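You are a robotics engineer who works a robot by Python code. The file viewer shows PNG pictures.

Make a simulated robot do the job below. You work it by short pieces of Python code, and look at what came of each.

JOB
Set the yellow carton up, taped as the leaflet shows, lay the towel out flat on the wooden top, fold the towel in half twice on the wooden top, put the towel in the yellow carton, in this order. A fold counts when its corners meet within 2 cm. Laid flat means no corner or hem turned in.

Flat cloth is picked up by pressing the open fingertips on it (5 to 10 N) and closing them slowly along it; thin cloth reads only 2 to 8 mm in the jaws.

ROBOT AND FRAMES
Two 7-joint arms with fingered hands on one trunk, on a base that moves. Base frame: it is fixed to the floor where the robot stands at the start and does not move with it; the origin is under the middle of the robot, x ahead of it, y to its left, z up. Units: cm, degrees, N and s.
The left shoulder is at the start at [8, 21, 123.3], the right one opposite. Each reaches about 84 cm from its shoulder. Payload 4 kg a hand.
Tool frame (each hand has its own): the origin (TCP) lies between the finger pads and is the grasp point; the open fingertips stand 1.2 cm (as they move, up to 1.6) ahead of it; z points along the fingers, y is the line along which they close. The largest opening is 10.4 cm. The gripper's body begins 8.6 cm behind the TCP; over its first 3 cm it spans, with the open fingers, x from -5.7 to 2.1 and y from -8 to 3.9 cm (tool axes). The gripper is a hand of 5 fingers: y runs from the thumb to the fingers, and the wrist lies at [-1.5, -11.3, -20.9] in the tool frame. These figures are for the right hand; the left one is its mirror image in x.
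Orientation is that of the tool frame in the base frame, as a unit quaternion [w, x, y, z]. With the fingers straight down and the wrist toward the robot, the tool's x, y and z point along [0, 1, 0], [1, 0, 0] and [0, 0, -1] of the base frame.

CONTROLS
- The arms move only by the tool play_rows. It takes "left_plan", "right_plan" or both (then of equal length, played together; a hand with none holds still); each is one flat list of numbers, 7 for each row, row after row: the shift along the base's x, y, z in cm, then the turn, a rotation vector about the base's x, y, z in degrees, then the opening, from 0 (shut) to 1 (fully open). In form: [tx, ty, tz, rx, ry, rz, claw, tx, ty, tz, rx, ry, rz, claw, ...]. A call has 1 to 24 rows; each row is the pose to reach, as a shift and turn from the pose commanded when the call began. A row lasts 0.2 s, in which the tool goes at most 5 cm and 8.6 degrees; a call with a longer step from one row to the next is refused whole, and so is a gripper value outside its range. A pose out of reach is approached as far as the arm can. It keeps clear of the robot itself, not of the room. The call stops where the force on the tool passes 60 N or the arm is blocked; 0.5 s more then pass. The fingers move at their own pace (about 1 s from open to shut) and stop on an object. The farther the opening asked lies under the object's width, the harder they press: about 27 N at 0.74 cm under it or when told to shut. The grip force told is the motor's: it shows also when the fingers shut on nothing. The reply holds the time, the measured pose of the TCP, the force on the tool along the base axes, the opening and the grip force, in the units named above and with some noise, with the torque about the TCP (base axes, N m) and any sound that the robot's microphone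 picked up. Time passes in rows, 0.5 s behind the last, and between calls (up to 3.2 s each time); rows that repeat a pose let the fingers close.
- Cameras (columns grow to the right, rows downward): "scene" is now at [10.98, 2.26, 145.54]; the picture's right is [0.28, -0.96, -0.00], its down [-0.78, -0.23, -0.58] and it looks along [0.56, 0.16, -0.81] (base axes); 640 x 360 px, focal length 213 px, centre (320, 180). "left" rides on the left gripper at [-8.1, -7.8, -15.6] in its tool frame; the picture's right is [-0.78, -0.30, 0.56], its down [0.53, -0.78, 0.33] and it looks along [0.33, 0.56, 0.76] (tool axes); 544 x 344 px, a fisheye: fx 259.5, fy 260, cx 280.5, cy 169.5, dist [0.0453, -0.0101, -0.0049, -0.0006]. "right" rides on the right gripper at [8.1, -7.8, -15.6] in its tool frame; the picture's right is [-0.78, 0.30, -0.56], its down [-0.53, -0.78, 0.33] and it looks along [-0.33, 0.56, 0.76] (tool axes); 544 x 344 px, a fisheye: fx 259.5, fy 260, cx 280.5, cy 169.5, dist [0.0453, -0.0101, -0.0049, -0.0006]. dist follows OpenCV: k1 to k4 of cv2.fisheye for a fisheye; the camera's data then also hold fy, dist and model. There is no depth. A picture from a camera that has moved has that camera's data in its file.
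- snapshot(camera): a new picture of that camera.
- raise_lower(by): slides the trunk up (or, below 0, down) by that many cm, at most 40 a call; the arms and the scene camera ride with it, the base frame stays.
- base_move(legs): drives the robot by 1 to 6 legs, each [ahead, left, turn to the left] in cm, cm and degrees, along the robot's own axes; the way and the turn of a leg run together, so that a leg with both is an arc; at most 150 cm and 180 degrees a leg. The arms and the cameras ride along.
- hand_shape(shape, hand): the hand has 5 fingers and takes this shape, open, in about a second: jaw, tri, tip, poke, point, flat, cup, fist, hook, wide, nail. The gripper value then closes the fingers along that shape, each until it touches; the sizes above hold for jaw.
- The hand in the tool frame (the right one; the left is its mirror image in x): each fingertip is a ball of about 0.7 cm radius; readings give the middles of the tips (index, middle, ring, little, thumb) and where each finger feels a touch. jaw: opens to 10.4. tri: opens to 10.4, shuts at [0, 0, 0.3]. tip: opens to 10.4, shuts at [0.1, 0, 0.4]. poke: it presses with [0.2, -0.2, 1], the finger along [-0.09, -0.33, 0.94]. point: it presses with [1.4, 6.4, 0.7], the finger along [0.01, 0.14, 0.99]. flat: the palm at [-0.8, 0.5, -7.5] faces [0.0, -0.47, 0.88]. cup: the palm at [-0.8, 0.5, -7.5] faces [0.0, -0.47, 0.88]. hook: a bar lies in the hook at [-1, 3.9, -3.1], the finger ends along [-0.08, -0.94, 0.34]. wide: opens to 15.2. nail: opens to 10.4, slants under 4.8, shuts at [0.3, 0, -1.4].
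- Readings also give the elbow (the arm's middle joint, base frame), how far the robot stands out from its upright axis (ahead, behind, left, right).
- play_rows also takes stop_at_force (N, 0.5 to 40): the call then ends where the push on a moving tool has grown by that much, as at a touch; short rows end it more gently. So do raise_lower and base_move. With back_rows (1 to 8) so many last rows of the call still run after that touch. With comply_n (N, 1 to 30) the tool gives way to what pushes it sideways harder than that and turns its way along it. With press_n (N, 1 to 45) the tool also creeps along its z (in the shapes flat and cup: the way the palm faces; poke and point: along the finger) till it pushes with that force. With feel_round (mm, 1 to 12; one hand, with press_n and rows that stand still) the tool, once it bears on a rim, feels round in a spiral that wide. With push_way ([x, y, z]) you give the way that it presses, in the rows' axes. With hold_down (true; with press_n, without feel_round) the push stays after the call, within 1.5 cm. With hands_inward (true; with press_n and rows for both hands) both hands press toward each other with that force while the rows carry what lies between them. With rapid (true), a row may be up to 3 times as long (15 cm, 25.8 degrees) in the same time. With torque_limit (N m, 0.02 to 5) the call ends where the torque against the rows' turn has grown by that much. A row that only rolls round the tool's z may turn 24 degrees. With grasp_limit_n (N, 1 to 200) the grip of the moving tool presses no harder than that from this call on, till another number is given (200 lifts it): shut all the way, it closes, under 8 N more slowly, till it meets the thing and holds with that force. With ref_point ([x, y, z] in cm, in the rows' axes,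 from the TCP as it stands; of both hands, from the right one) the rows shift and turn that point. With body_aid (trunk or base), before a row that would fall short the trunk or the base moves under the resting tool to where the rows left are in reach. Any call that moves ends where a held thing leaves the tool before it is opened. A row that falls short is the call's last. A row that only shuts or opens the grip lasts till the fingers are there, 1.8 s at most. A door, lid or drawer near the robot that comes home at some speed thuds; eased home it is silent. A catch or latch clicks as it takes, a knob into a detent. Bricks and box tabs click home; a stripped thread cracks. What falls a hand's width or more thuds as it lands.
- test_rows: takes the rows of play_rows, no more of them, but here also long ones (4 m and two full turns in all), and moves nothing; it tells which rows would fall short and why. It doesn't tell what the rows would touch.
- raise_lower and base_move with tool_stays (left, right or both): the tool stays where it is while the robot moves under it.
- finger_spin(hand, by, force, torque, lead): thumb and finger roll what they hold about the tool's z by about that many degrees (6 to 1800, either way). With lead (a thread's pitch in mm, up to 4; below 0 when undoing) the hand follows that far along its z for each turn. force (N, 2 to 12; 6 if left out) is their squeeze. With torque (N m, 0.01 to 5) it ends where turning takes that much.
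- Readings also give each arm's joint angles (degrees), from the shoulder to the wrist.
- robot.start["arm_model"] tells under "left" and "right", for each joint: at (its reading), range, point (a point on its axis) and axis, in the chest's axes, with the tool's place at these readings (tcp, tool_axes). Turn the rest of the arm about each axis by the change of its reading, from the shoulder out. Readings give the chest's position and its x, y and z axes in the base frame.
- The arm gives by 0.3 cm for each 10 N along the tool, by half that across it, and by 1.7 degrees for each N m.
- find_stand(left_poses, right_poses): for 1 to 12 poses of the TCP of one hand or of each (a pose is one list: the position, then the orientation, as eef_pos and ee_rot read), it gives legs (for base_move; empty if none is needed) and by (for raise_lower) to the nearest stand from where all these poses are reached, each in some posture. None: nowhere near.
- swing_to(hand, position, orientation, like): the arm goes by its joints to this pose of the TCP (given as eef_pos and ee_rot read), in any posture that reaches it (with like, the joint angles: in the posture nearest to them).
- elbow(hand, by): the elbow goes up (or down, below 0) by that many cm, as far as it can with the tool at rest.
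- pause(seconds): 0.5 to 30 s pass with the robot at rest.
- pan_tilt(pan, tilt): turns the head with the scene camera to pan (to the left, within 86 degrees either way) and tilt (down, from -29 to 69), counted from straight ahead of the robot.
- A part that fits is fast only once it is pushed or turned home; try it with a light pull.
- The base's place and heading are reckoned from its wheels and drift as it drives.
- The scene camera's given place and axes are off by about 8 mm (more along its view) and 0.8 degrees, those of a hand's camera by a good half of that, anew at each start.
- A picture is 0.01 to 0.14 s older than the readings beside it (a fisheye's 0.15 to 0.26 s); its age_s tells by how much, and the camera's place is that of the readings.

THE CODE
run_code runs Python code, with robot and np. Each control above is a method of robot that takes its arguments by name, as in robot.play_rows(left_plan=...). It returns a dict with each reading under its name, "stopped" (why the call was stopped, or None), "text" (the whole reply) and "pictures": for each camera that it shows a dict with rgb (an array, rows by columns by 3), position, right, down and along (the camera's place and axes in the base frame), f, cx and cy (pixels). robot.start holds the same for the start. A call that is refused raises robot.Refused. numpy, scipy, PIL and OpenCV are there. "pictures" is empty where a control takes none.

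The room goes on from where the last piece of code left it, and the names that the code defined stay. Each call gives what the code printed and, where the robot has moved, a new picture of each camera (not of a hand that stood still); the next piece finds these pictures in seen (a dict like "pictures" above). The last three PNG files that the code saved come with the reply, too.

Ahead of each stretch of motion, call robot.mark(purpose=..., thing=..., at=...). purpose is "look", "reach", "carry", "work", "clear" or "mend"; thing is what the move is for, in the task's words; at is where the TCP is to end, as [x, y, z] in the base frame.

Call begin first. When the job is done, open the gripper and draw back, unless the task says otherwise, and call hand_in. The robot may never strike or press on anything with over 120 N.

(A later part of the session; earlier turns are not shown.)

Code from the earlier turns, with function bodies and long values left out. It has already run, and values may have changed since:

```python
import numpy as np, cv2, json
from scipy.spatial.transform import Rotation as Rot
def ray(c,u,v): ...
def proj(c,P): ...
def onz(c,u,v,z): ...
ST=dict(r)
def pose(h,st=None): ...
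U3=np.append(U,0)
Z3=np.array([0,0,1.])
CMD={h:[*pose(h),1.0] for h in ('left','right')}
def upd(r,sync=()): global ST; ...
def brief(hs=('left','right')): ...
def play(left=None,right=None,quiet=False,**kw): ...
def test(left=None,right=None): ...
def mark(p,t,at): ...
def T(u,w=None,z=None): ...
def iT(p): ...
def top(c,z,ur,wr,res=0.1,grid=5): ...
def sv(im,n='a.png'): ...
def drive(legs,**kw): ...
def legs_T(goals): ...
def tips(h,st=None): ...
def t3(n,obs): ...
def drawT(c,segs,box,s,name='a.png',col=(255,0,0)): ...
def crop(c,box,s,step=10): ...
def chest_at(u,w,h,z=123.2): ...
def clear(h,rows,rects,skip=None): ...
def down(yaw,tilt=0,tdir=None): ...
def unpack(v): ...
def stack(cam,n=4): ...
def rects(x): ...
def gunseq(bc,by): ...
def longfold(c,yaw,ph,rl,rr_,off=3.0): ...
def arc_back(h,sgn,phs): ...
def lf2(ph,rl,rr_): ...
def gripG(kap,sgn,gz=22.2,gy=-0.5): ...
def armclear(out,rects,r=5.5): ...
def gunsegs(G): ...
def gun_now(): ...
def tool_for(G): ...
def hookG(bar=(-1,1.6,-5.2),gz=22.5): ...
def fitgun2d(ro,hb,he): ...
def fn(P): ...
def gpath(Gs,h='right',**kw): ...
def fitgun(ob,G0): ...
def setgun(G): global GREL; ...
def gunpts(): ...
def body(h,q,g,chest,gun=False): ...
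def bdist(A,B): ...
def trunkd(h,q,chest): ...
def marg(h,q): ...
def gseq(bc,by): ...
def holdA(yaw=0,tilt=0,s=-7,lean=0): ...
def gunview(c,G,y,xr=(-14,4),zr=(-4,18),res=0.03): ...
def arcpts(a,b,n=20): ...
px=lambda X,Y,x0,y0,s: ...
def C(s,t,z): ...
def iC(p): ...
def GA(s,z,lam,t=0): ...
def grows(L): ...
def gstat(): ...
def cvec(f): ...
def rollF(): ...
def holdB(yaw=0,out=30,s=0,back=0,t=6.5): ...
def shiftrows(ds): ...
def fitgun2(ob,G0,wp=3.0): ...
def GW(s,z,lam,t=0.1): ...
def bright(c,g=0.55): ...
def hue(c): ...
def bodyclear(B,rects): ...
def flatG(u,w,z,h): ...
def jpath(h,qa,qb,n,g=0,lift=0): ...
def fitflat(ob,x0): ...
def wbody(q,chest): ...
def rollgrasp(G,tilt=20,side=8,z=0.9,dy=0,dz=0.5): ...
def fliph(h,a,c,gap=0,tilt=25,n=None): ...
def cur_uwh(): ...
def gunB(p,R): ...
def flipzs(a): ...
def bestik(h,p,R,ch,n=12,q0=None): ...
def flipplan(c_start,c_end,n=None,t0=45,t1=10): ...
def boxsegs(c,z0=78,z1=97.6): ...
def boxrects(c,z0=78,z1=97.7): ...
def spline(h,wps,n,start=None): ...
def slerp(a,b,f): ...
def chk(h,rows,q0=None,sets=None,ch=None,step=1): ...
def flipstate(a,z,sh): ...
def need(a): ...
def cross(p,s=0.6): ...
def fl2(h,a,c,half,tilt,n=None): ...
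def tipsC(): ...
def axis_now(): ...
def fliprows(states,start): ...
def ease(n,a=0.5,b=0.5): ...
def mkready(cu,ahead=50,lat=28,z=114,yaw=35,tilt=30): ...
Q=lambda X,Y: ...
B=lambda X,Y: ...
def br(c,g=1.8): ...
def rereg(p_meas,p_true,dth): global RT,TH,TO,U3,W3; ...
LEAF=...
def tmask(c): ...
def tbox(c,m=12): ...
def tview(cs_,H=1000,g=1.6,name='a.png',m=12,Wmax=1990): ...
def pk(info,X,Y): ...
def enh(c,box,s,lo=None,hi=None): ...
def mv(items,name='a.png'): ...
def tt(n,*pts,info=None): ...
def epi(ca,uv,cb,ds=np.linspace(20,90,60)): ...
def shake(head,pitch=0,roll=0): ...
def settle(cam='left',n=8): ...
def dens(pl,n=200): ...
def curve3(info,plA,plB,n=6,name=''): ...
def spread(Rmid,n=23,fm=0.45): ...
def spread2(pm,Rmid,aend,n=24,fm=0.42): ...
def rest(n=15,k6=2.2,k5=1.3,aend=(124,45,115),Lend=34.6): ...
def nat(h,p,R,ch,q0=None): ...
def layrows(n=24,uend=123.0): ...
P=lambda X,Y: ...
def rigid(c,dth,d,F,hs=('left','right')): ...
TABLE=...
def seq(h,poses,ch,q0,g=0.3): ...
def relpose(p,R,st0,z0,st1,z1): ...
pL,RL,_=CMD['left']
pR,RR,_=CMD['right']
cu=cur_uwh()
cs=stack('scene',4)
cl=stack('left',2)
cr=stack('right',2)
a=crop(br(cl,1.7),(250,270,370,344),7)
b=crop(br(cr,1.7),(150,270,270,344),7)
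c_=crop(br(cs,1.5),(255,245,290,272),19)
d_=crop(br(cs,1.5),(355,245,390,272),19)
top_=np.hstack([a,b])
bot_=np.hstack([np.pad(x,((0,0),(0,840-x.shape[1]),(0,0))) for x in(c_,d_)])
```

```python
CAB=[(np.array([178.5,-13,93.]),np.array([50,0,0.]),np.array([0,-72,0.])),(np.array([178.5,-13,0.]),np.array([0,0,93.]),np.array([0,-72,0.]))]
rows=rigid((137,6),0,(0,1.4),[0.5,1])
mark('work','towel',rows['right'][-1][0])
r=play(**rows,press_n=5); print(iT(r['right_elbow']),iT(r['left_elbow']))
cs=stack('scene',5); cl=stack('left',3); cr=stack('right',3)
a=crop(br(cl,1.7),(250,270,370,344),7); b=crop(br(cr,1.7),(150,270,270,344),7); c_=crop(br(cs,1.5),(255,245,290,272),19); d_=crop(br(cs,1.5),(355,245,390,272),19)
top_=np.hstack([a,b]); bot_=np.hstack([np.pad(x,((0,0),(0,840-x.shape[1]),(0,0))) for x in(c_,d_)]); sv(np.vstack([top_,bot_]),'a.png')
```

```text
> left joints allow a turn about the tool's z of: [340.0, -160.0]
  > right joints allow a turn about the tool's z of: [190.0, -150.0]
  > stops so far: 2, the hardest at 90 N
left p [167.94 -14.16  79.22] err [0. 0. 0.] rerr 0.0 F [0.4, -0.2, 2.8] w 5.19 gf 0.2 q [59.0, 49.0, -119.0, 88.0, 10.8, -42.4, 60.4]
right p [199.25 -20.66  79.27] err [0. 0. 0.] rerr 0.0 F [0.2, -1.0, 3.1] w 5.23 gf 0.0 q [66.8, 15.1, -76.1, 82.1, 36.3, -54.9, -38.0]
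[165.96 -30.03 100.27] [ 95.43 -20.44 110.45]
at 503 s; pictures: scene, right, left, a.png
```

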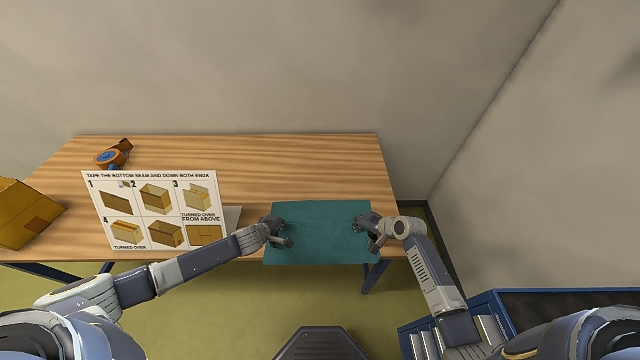

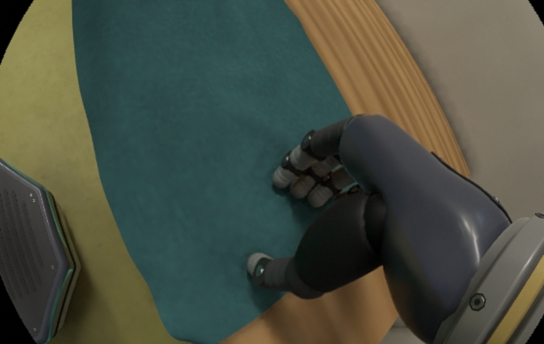

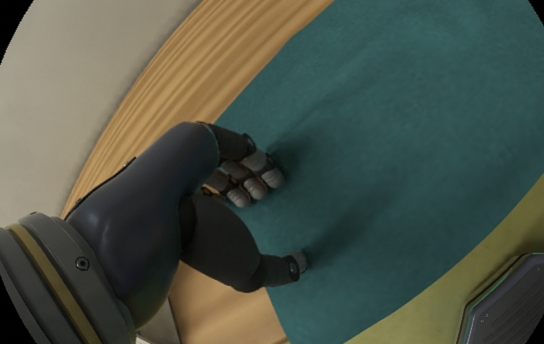

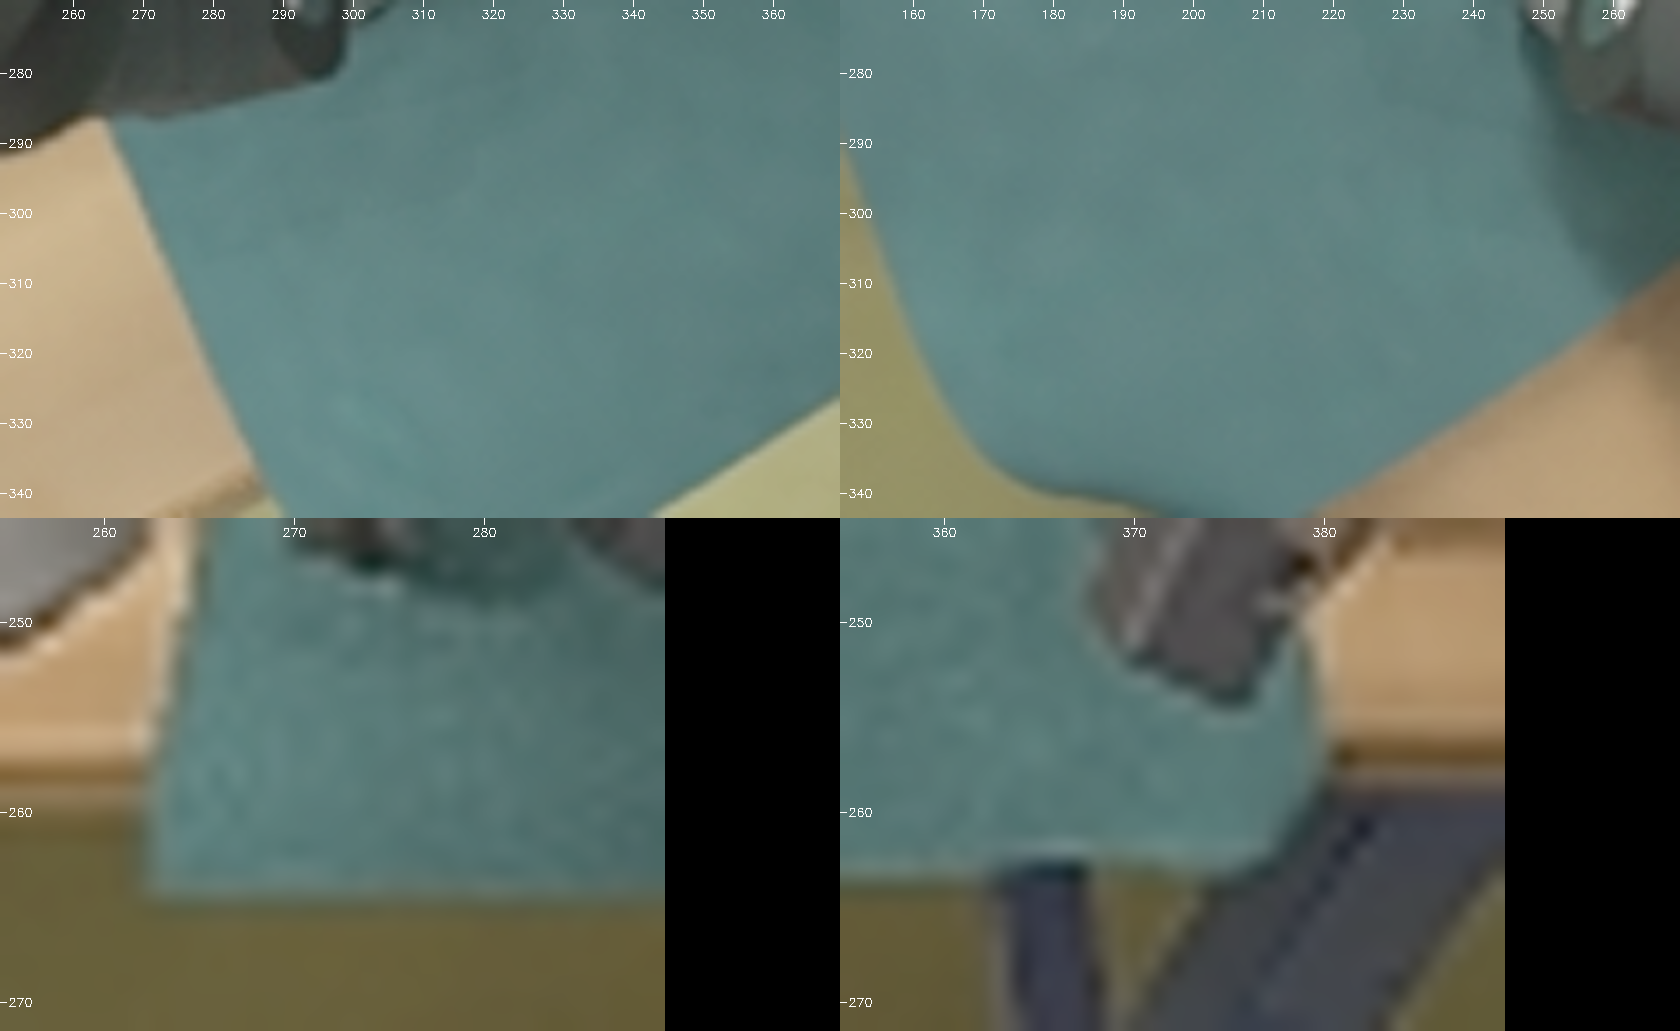

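```python
YW,TL=28,48
RP={h:down(90+sg*YW,TL,270+sg*YW) for h,sg in(('left',-1),('right',1))}
ST1=(131,-52,0); ZC=108; cu=cur_uwh(); zc0=ST['chest position'][2]
PRE={'left':T(117.0,-7,80),'right':T(157.0,-7,80)}
rows={}
for h in('left','right'):
    pe,Re=relpose(PRE[h],RP[h],ST1,ZC,cu,zc0); p,R,_=CMD[h]; print(iT(pe))
    rows[h]=spline(h,[(p+Z3*6+(pe-p)*[0.1,0.1,0],slerp(R,Re,0.15),0.5),(pe,Re,0.6)],12)
    o=chk(h,rows[h],sets={'x':LEAF+CAB},step=2); e=o[-1][3][3]; print('  elbow after',iT(relpose(e,Re,cu,zc0,ST1,ZC)[0]))
t=test(**rows)
```

```text
[123.98   5.65 101.42]
left max step 2.8 5.4
left ep 0.0 marg [28, 27, 25, 20, 9, 1] q [ 106.   46. -133.  116.  -70.   -5.  103.]
    x [11.0, 11.7, 12.7, 13.9, 15.2, 16.6]
  elbow after [ 88.27 -51.42  88.26]
[163.98   5.37 101.42]
right max step 2.8 5.3
right ep 0.0 marg [38, 27, 20, 19, 21, 22] q [ 85.  -7. -37. 106.  77. -79. -78.]
    x [8.7, 11.8, 13.4, 12.4, 10.4, 9.0]
  elbow after [146.48 -45.3   78.44]
every row is in reach
left fingertips at the last pose, as now bent (base frame): [[172.1, -15.2, 103.5], [170.7, -14.1, 103.4], [169.3, -13.3, 103.6], [167.6, -12.8, 104.7], [168.6, -18.4, 98.5]]
right fingertips at the last pose, as now bent (base frame): [[207.9, -22.9, 103.4], [209.6, -22.4, 103.4], [211.2, -22.2, 103.7], [212.7, -22.5, 104.7], [209.7, -27.1, 98.4]]
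at 503 s; pictures: scene
```

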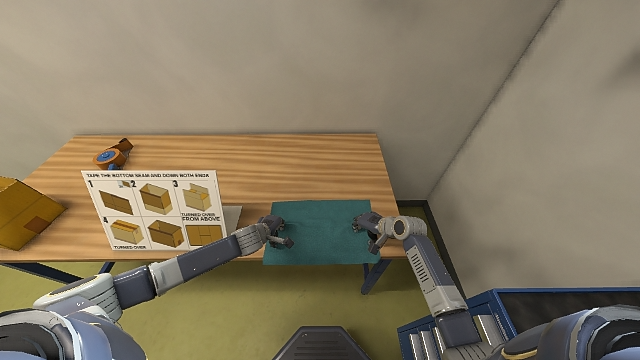

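```python
CAB=[(np.array([175.5,-14,97.5]),np.array([50,0,0.]),np.array([0,-70,0.])),(np.array([175.5,-14,0.]),np.array([0,0,97.5]),np.array([0,-70,0.]))]
for ywl in (15,25,38):
    RP={'left':down(90-ywl,TL,270-ywl),'right':down(112,TL,292)}
    ST1=(130,-58,0); ZC=108
    PRE={'left':T(117.5,-6.5,80),'right':T(156.8,-6.5,80)}
    rows={}
    for h in('left','right'):
        if h=='right' and ywl!=38: continue
        pe,Re=relpose(PRE[h],RP[h],ST1,ZC,cu,zc0); p,R,_=CMD[h]
        rows[h]=spline(h,[(p+Z3*6+(pe-p)*[0.1,0.1,0],slerp(R,Re,0.15),0.5),(pe,Re,0.6)],12)
        o=chk(h,rows[h],sets={'x':LEAF+CAB},step=2); e=o[-1][3][3]; print('  elbow after',iT(relpose(e,Re,cu,zc0,ST1,ZC)[0]),bodyclear(body(h,o[-1][0],0.6,chest_at(*ST1,z=ZC)),CAB))
```

```text
left max step 2.7 5.2
left ep 0.0 marg [29, 29, 29, 27, 22, 17] q [  90.   34. -123.  111.  -44.  -24.   74.]
    x [11.0, 11.8, 12.7, 13.9, 15.0, 16.0]
  elbow after [ 90.79 -51.57  83.87] 51.3
left max step 2.8 5.4
left ep 0.0 marg [29, 29, 28, 28, 22, 17] q [  90.   38. -118.  108.  -26.  -10.   60.]
    x [11.0, 11.8, 12.6, 13.7, 14.8, 15.7]
  elbow after [ 89.22 -51.62  85.11] 54.4
left max step 3.0 5.7
left ep 0.0 marg [29, 28, 28, 29, 26, 25] q [  82.   51. -114.  102.   -4.    5.   50.]
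    x [10.9, 11.7, 12.6, 13.4, 13.7, 13.8]
  elbow after [ 84.81 -48.28  89.68] 55.3
right max step 2.8 5.4
right ep 0.0 marg [38, 30, 24, 22, 23, 25] q [ 82.   1. -47. 100.  76. -60. -73.]
    x [4.1, 6.6, 8.2, 7.1, 5.4, 3.8]
  elbow after [149.86 -51.22  78.  ] 3.1
at 503 s; pictures: none, as the robot has not moved
```

```python
RP={'left':down(70,TL,250),'right':down(112,TL,292)}
rows={}
for h in('left','right'):
    pe,Re=relpose(PRE[h],RP[h],ST1,ZC,cu,zc0); p,R,_=CMD[h]
    rows[h]=spline(h,[(p+Z3*6+(pe-p)*[0.1,0.1,0],slerp(R,Re,0.15),0.5),(pe,Re,0.6)],11)
mark('reach','towel',T(155.8,-1,78.6))
r=play(**rows); print(iT(r['left_elbow']),iT(r['right_elbow']))
eR=iT(relpose(np.array(r['right_elbow']),Rot.identity(),cu,zc0,ST1,ZC)[0]); print(eR)
if r['stopped'] is None and eR[0]<167:
    drive(legs_T([ST1])); print(cur_uwh(),iT(pose('left')[0]),iT(pose('right')[0]))
    cs=stack('scene',4)
    tb=[((100,0.6,78),(169.3,0.6,78)),((169.3,0.6,78),(169.3,70,78))]; cb=[((178.7,-14,97),(178.7,-80,97)),((178.7,-14,97),(220,-14,97)),((178.7,-14,97),(178.7,-14,10))]
    drawT(cs,tb+cb,(160,100,640,360),4,'a.png')
```

```text
left max step 3.0 5.8
right max step 3.1 6.0
  > left joints allow a turn about the tool's z of: [150.0, -150.0]
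  > right joints allow a turn about the tool's z of: [90.0, -290.0]
  > stops so far: 2, the hardest at 90 N
left p [172.79 -10.71 101.24] err [-0.03  0.08 -0.18] rerr 0.5 F [0.2, 0.1, 0.0] w 6.11 gf 0.0 q [94.9, 32.8, -121.9, 109.3, -37.9, -13.2, 65.8]
right p [211.33 -18.96 101.2 ] err [ 0.07 -0.   -0.22] rerr 0.2 F [0.9, 0.0, 0.6] w 6.19 gf 0.0 q [96.2, 0.9, -60.4, 99.8, 78.6, -59.2, -74.9]
[ 99.28 -33.91 104.95] [157.69 -32.68  99.79]
[149.97 -51.1   78.37]
  > stops so far: 2, the hardest at 90 N
None [162.79, -79.41, 78.6] [129.5 -57.1   0. ]
[129.5 -57.1   0.2] [117.44  -6.39 101.26] [156.77  -6.36 101.14]
at 508 s; pictures: scene, right, left, a.png
```

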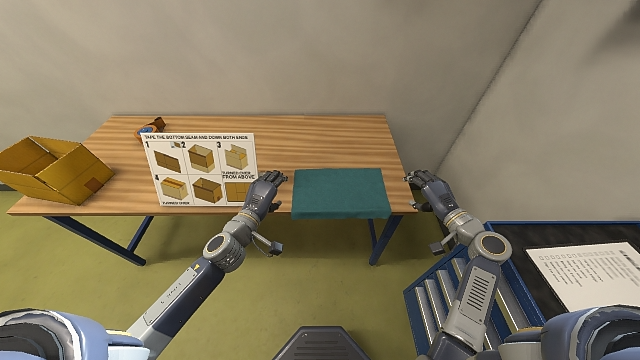

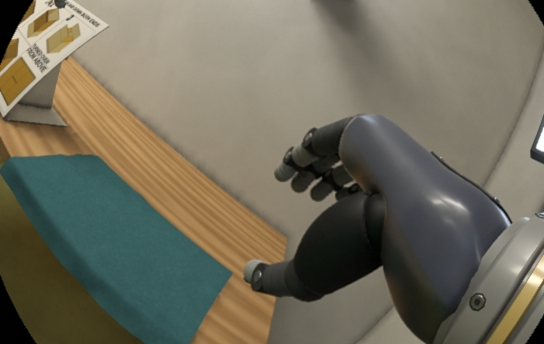

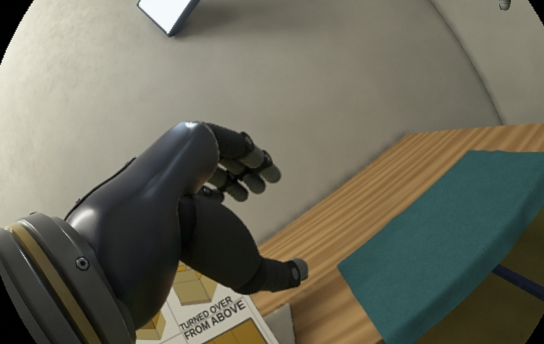

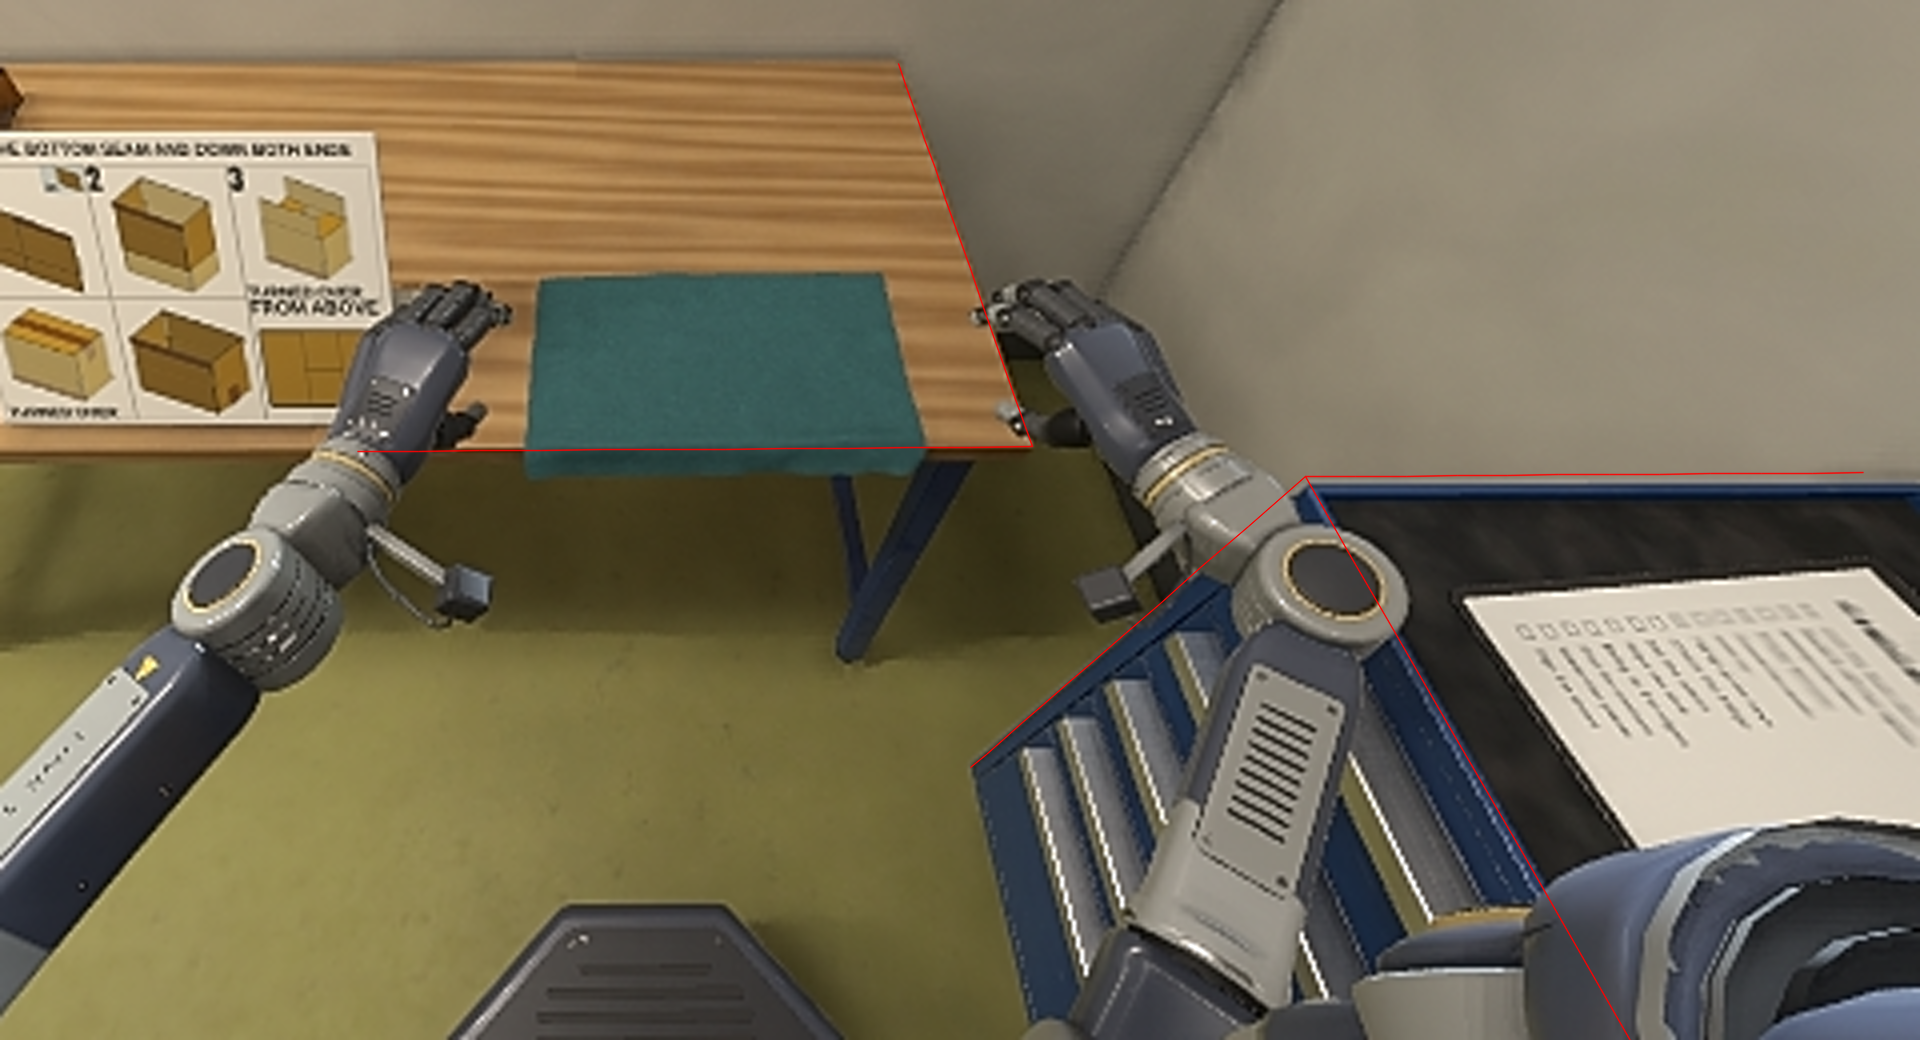

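```python
HIPIC=cs
mark('reach','towel',T(155.8,-1,78.6))
r=robot.raise_lower(by=-21.3); upd(r,('left','right')); print(r['stopped']); brief(); print(iT(pose('left')[0]),iT(pose('right')[0]))
cs=stack('scene',4); cl=stack('left',3); cr=stack('right',3)
eg=[((u,0.6,78),(u+5,0.6,78)) for u in range(105,165,5)]
a=drawT(br(cl,1.6),eg,(230,110,500,330),3.6,None); b=drawT(br(cr,1.6),eg,(50,110,320,330),3.6,None); sv(np.hstack([a,b]),'a.png')
drawT(br(cs,1.4),eg,(260,125,450,215),10,'b.png')
```

```text
None
left p [161.2  -27.35  80.11] err [0. 0. 0.] rerr 0.0 F [-0.2, 0.8, 0.2] w 6.15 gf 0.1 q [94.9, 32.8, -122.0, 109.3, -38.2, -13.2, 66.2]
right p [199.81 -35.23  79.94] err [0. 0. 0.] rerr 0.0 F [0.0, -0.6, -0.3] w 6.19 gf 0.1 q [99.4, 0.7, -63.4, 99.7, 78.9, -59.3, -75.4]
[117.48  -6.42  80.11] [156.88  -6.37  79.94]
at 511 s; pictures: scene, right, left, a.png, b.png
```

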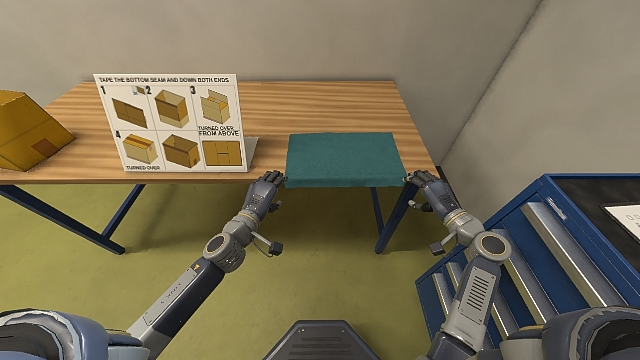

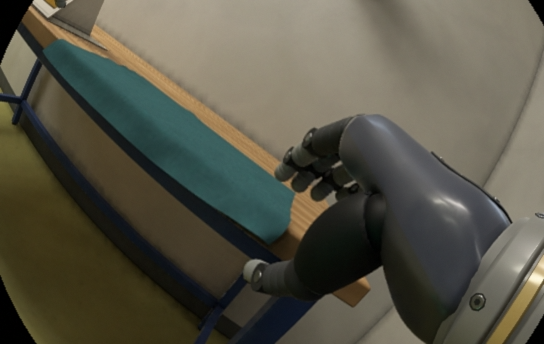

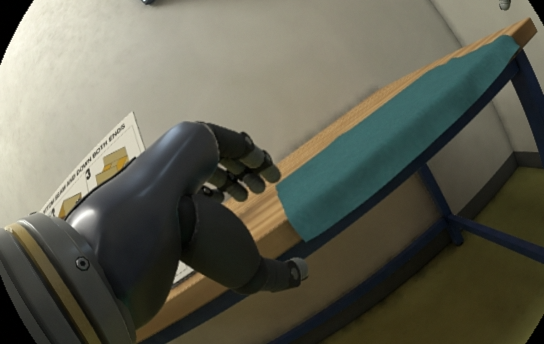

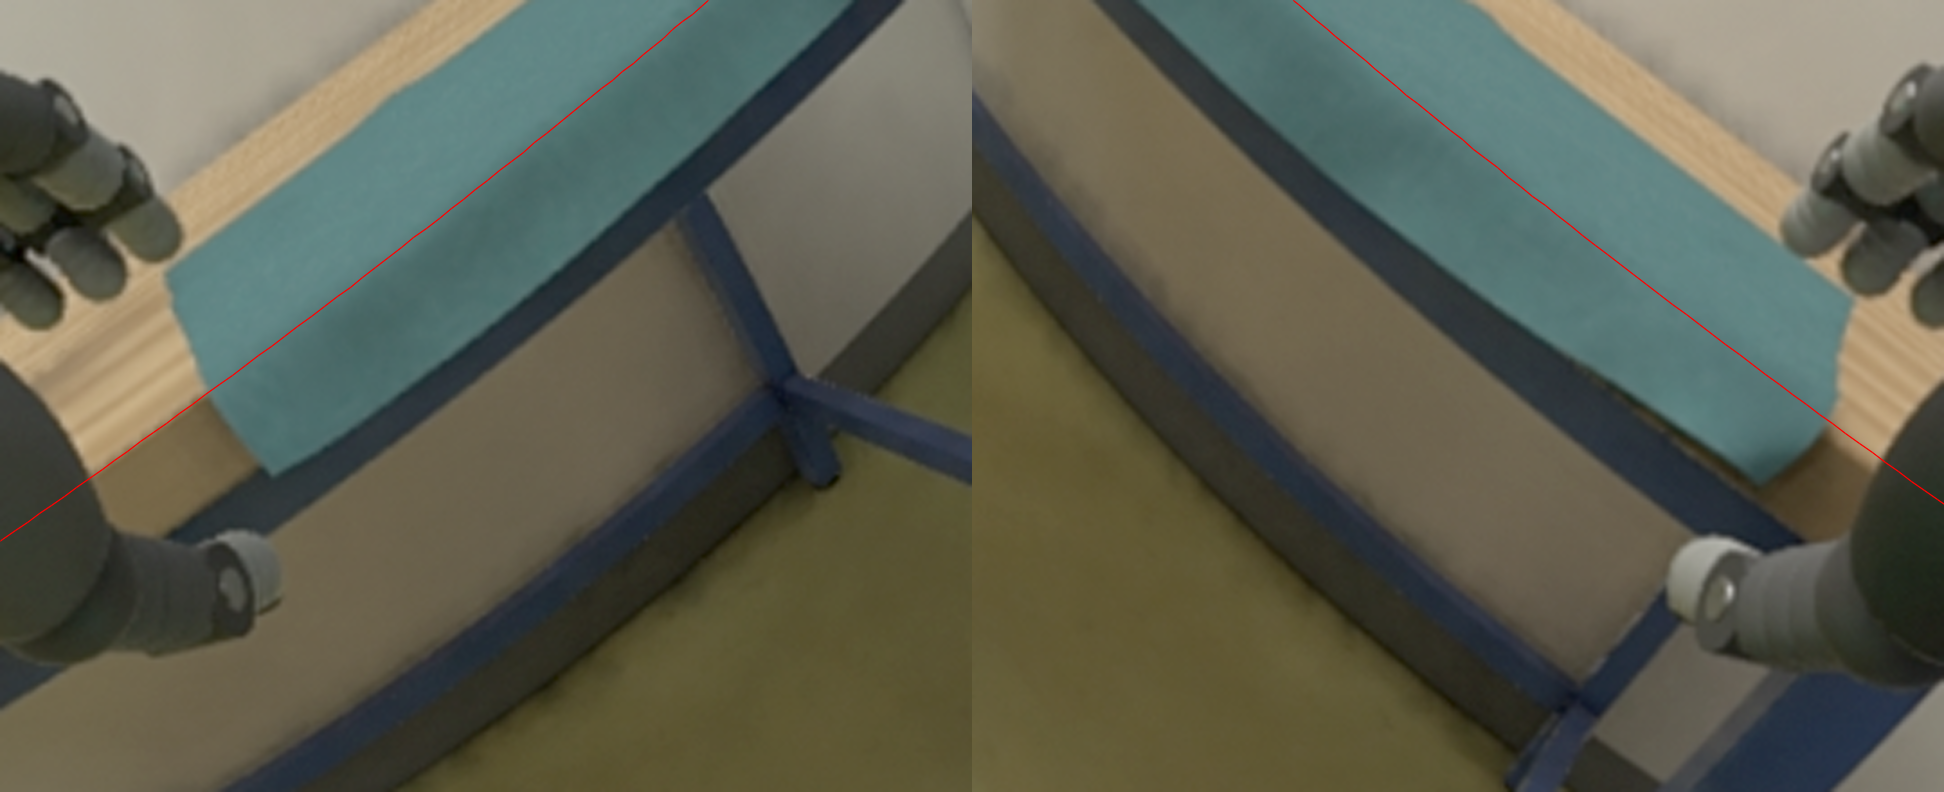

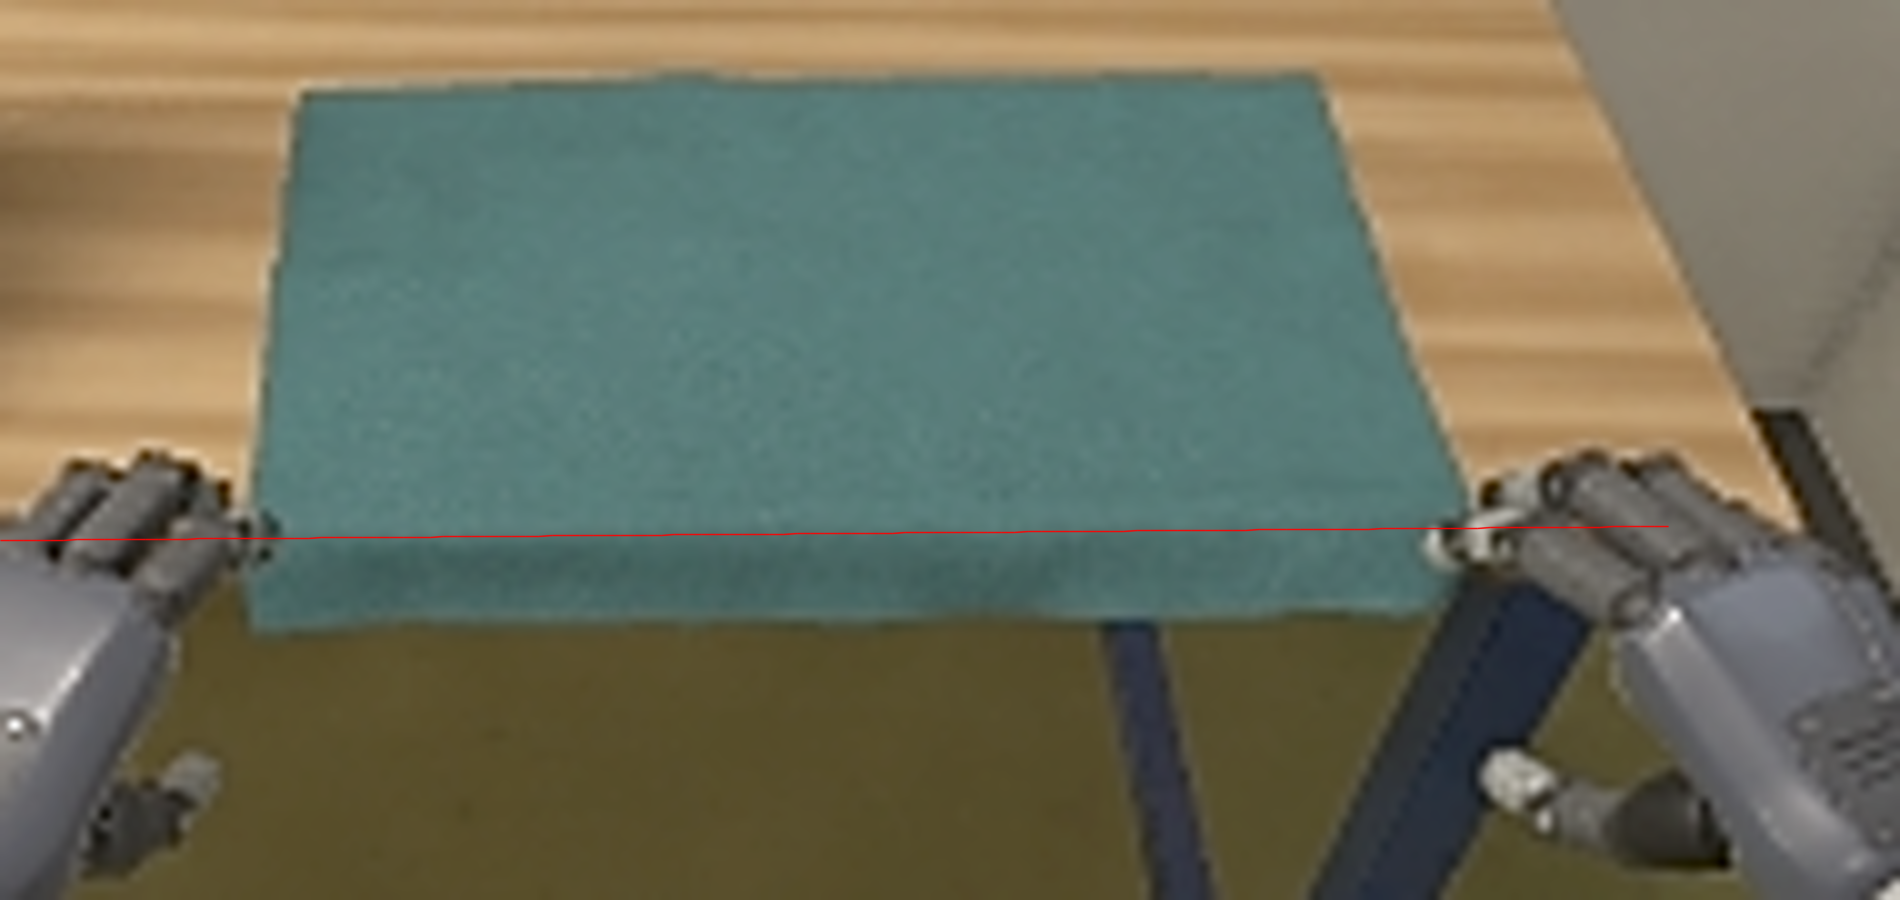

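```python
L_=lambda X,Y:(cl,*px(X,Y,230,110,3.6)); R_=lambda X,Y:(cr,*px(X-972,Y,50,110,3.6)); S_=lambda X,Y:(cs,*px(X,Y,260,125,10)); H_=lambda X,Y:(HIPIC,*px(X,Y,160,100,4))
kL=t3('left tip',[L_(273,476),S_(253,633),H_(528,479)]); kR=t3('right tip',[R_(1760,484),S_(1425,612),H_(905,473)])
fL=t3('far left',[L_(166,274),S_(300,93),H_(539,281)]); fR=t3('far right',[R_(1854,300),S_(1322,72),H_(883,273)])
print(iT(onz(*S_(300,93),78.2)),iT(onz(*S_(1322,72),78.2)),iT(onz(*H_(539,281),78.2)),iT(onz(*H_(883,273),78.2)))
def onw(c,u,v,w):
    o,d=ray(c,u,v); o=iT(o); d=RT.inv().apply(d); return o+d*(w-o[1])/d[1]
print('face L',onw(*L_(210,398),0.6),onw(*L_(258,463),0.6),'face R',onw(*R_(1828,432),0.6),onw(*R_(1765,492),0.6))
V=[(cl,(230,110,500,330),3.6,0),(cr,(50,110,320,330),3.6,972),(HIPIC,(160,100,640,360),4,5000)]
h1=curve3(V,[(273,476),(330,440),(400,398)],[(5528,479),(5560,477),(5620,474)],4,'left hem'); h2=curve3(V,[(1760,484),(1690,437),(1600,375)],[(5905,473),(5860,474),(5800,474)],4,'right hem')
print(ST['left_fingertips'],ST['right_fingertips'])
```

```text
left tip [117.56  -1.49  75.65] [0.02, 0.1, 0.08]
right tip [157.23  -0.96  75.62] [0.76, 0.11, 0.71]
far left [117.12  24.31  78.1 ] [0.04, 0.11, 0.13]
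far right [158.74  25.32  77.87] [0.2, 0.25, 0.06]
[117.22  24.27  78.2 ] [158.84  25.03  78.2 ] [117.01  24.16  78.2 ] [158.55  25.    78.2 ]
face L [117.31   0.6   77.83] [117.25   0.6   75.43] face R [158.69   0.6   77.73] [158.35   0.6   75.24]
left hem
[[117.6  -1.4  75.6   0. ]
 [118.8  -1.2  75.5   0. ]
 [120.1  -1.   75.3   0. ]
 [121.5  -0.8  75.    0. ]]
right hem
[[157.3  -0.9  75.6   0.7]
 [156.2  -1.2  75.9   0. ]
 [154.6  -1.2  75.9   0. ]
 [152.9  -1.2  75.7   0. ]]
[[-0.6, 3.81, 0.41], [1.07, 3.8, 0.36], [2.78, 3.8, 0.01], [4.25, 4.06, -1.18], [0.09, -3.96, 0.26]] [[0.65, 3.8, 0.52], [-1.13, 3.77, 0.47], [-2.81, 3.84, -0.05], [-4.28, 4.06, -1.2], [-0.01, -3.91, 0.32]]
at 511 s; pictures: none, as the robot has not moved
```

```python
def thumbpose(h,uwz,g,R=None):
    R=R or RP[h]; return (T(*uwz)-R.apply([0,-(0.83+5.15*g),0.3]),R,g)
UT={'left':119.6,'right':156.0}
HOOK={'left':[(-4,73.9),(-0.2,73.9),(-0.4,74.4),(-1.1,75.0),(-1.6,75.9),(-1.2,77.0),(-0.7,78.0),(-0.6,78.6)],
      'right':[(-4,74.4),(-0.3,74.4),(-0.55,74.9),(-1.1,75.5),(-1.4,76.3),(-1.0,77.2),(-0.65,78.0),(-0.5,78.6)]}
rows={h:spline(h,[thumbpose(h,(UT[h],*HOOK[h][0]),0.64),thumbpose(h,(UT[h],*HOOK[h][1]),0.64)],7) for h in UT}
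for h in UT: print(clear(h,rows[h],TABLE),[iT(p+R.apply([0,-4.1,0.3])).round(1).tolist() for p,R,g in rows[h][2:]])
t=test(**rows)
if 'every row is in reach' in t['text']:
    mark('reach','towel',rows['right'][-1][0])
    r=play(**rows)
    for h in UT: print([iT(x).round(1).tolist() for x in tips(h)])
    cl=stack('left',2); cr=stack('right',2)
    sv(np.hstack([crop(br(cl,1.7),(230,130,380,310),6),crop(br(cr,1.7),(180,130,330,310),6)]),'a.png')
```

```text
left max step 1.9 0.1
right max step 1.7 0.1
[ 4.4  2.9  1.7  1.2  1.   0.5 -0.3] [[119.1, -5.6, 74.5], [119.6, -4.1, 73.9], [119.7, -2.4, 73.8], [119.7, -0.9, 73.9], [119.6, -0.2, 73.9]]
[ 4.2  3.   2.   1.6  1.5  0.5 -0.2] [[156.3, -5.3, 74.8], [156.0, -3.8, 74.4], [155.9, -2.3, 74.3], [156.0, -0.9, 74.4], [156.0, -0.3, 74.4]]
every row is in reach
left fingertips at the last pose, as now bent (base frame): [[167.9, -17.4, 79.6], [166.4, -16.5, 79.6], [164.9, -15.8, 79.8], [163.2, -15.6, 80.9], [164.5, -21.4, 73.9]]
right fingertips at the last pose, as now bent (base frame): [[198.5, -23.9, 80.2], [200.2, -23.6, 80.2], [201.9, -23.6, 80.4], [203.5, -24.0, 81.5], [200.1, -29.0, 74.5]]
  > left joints allow a turn about the tool's z of: [300.0, -300.0]
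  > right joints allow a turn about the tool's z of: [20.0, -300.0]
  > stops so far: 2, the hardest at 90 N
left p [165.95 -19.49  76.94] err [ 0.09  0.03 -0.23] rerr 0.3 F [0.2, -0.6, -0.6] w 6.53 gf 0.0 q [61.8, 25.3, -90.1, 89.4, -37.7, -9.3, 63.2]
right p [199.56 -26.59  77.39] err [-0.15  0.02 -0.28] rerr 0.2 F [0.3, 0.1, -0.3] w 6.59 gf 0.1 q [70.1, 17.9, -58.0, 83.8, 91.9, -35.2, -77.2]
[[122.1, 4.8, 79.6], [120.5, 5.4, 79.7], [118.8, 5.8, 79.9], [117.1, 5.5, 80.9], [119.7, -0.1, 73.7]]
[[153.2, 4.6, 80.1], [154.9, 5.2, 80.1], [156.6, 5.6, 80.4], [158.1, 5.2, 81.2], [155.9, -0.3, 74.1]]
at 514 s; pictures: scene, right, left, a.png
```

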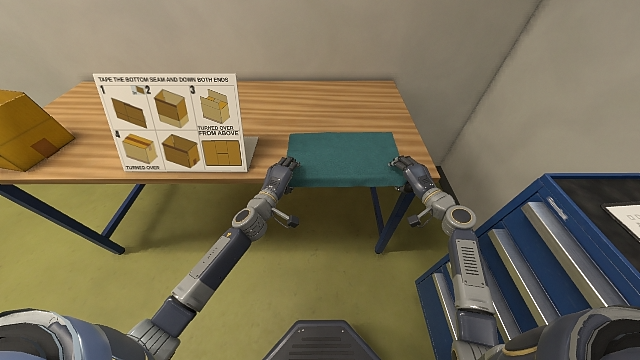

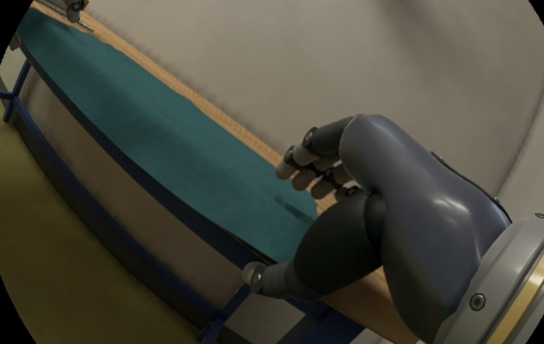

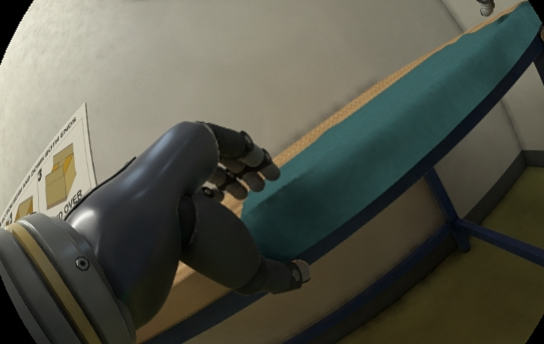

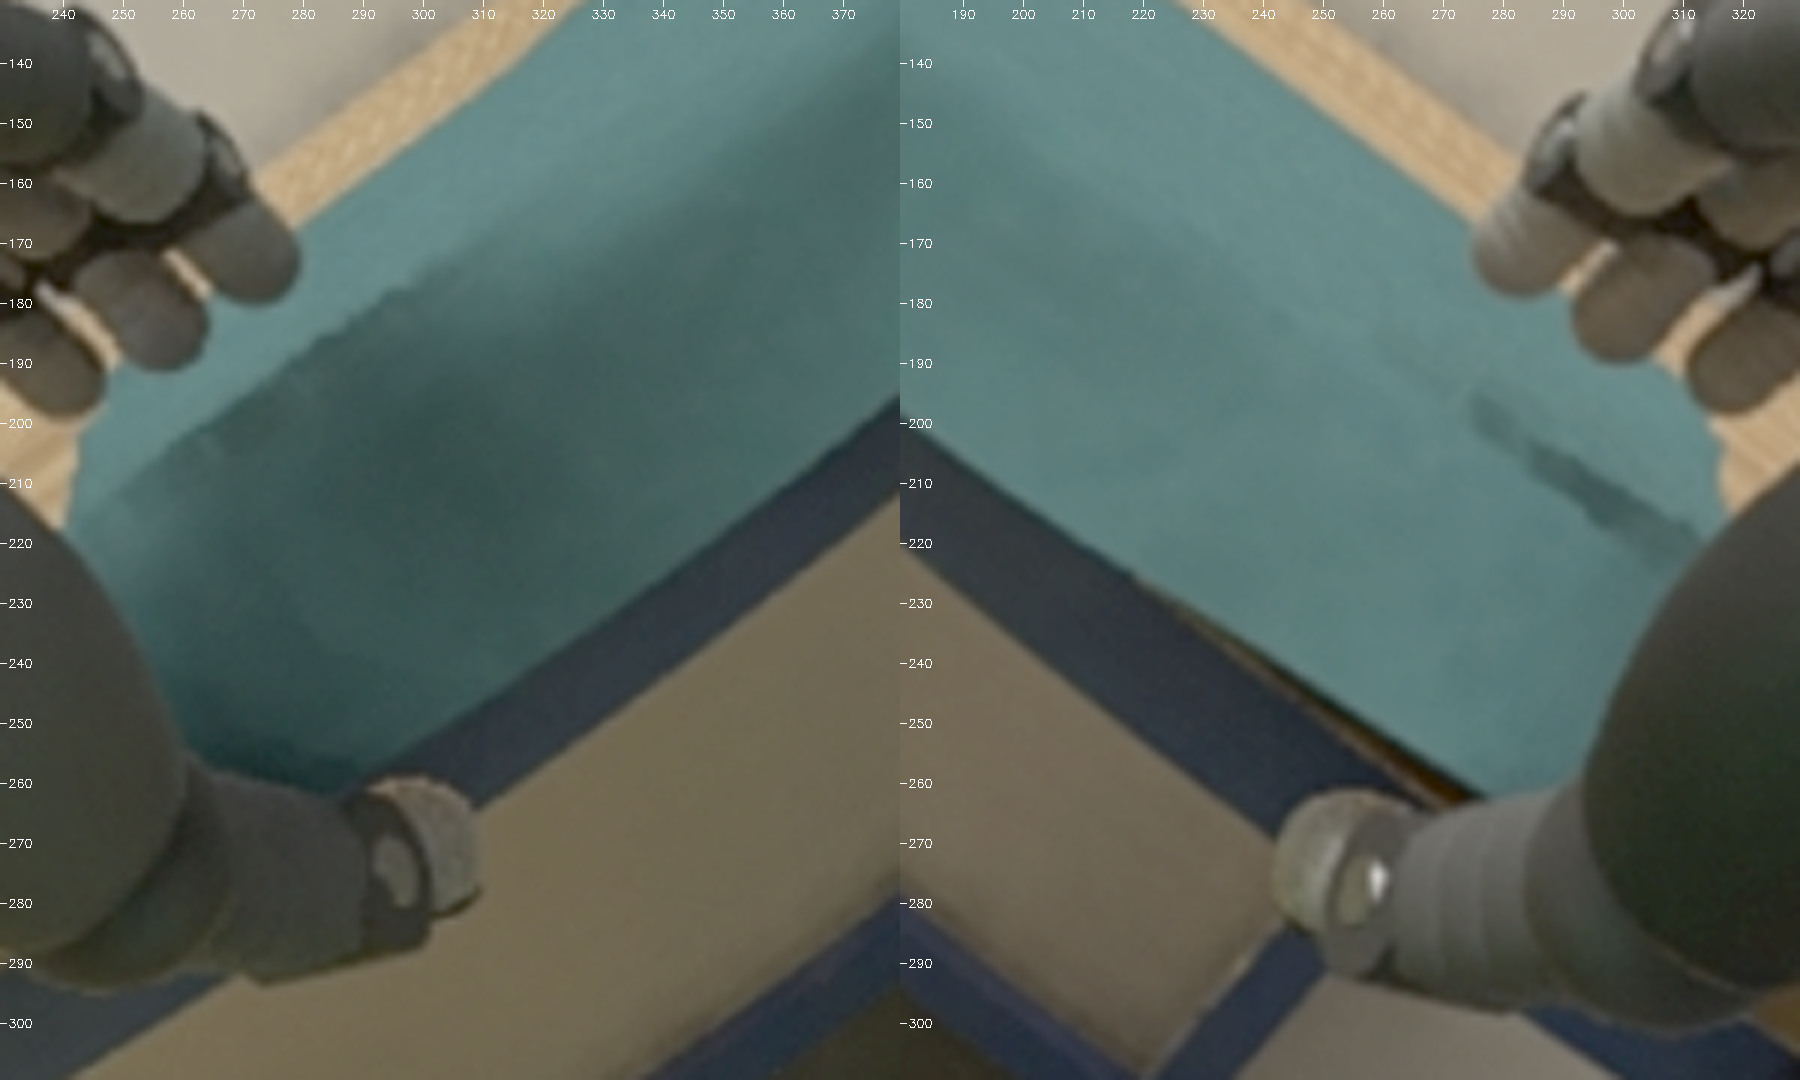

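```python
GS=[0.64,0.64,0.64,0.56,0.46]
rows={h:[thumbpose(h,(UT[h],w,z+0.2),g) for (w,z),g in zip(HOOK[h][2:7],GS)] for h in UT}
mark('work','towel',rows['right'][-1][0])
r=play(**rows)
for h in UT: print([iT(x).round(1).tolist() for x in tips(h)])
cl=stack('left',2); cr=stack('right',2); cs=stack('scene',3)
sv(np.hstack([crop(br(cl,1.7),(230,130,380,310),6),crop(br(cr,1.7),(180,130,330,310),6)]),'a.png')
```

```text
> left joints allow a turn about the tool's z of: [300.0, -290.0]
  > right joints allow a turn about the tool's z of: [30.0, -300.0]
  > stops so far: 2, the hardest at 90 N
left p [165.6  -20.51  80.6 ] err [ 0.17  0.03 -0.18] rerr 0.3 F [-0.1, -0.5, -0.3] w 4.72 gf 0.0 q [63.9, 32.1, -95.8, 97.0, -30.8, -16.6, 62.9]
right p [199.61 -27.52  80.63] err [-0.14  0.04 -0.15] rerr 0.2 F [-0.3, 0.6, 0.0] w 4.81 gf 0.0 q [74.3, 19.0, -60.8, 90.1, 85.6, -36.7, -67.5]
[[121.8, 3.1, 82.5], [120.1, 3.7, 82.7], [118.5, 4.2, 82.8], [116.9, 3.8, 83.9], [119.8, -0.7, 78.0]]
[[153.7, 3.1, 82.7], [155.2, 3.7, 82.6], [157.0, 4.1, 83.0], [158.7, 4.0, 83.9], [155.8, -0.6, 78.1]]
at 516 s; pictures: scene, right, left, a.png
```

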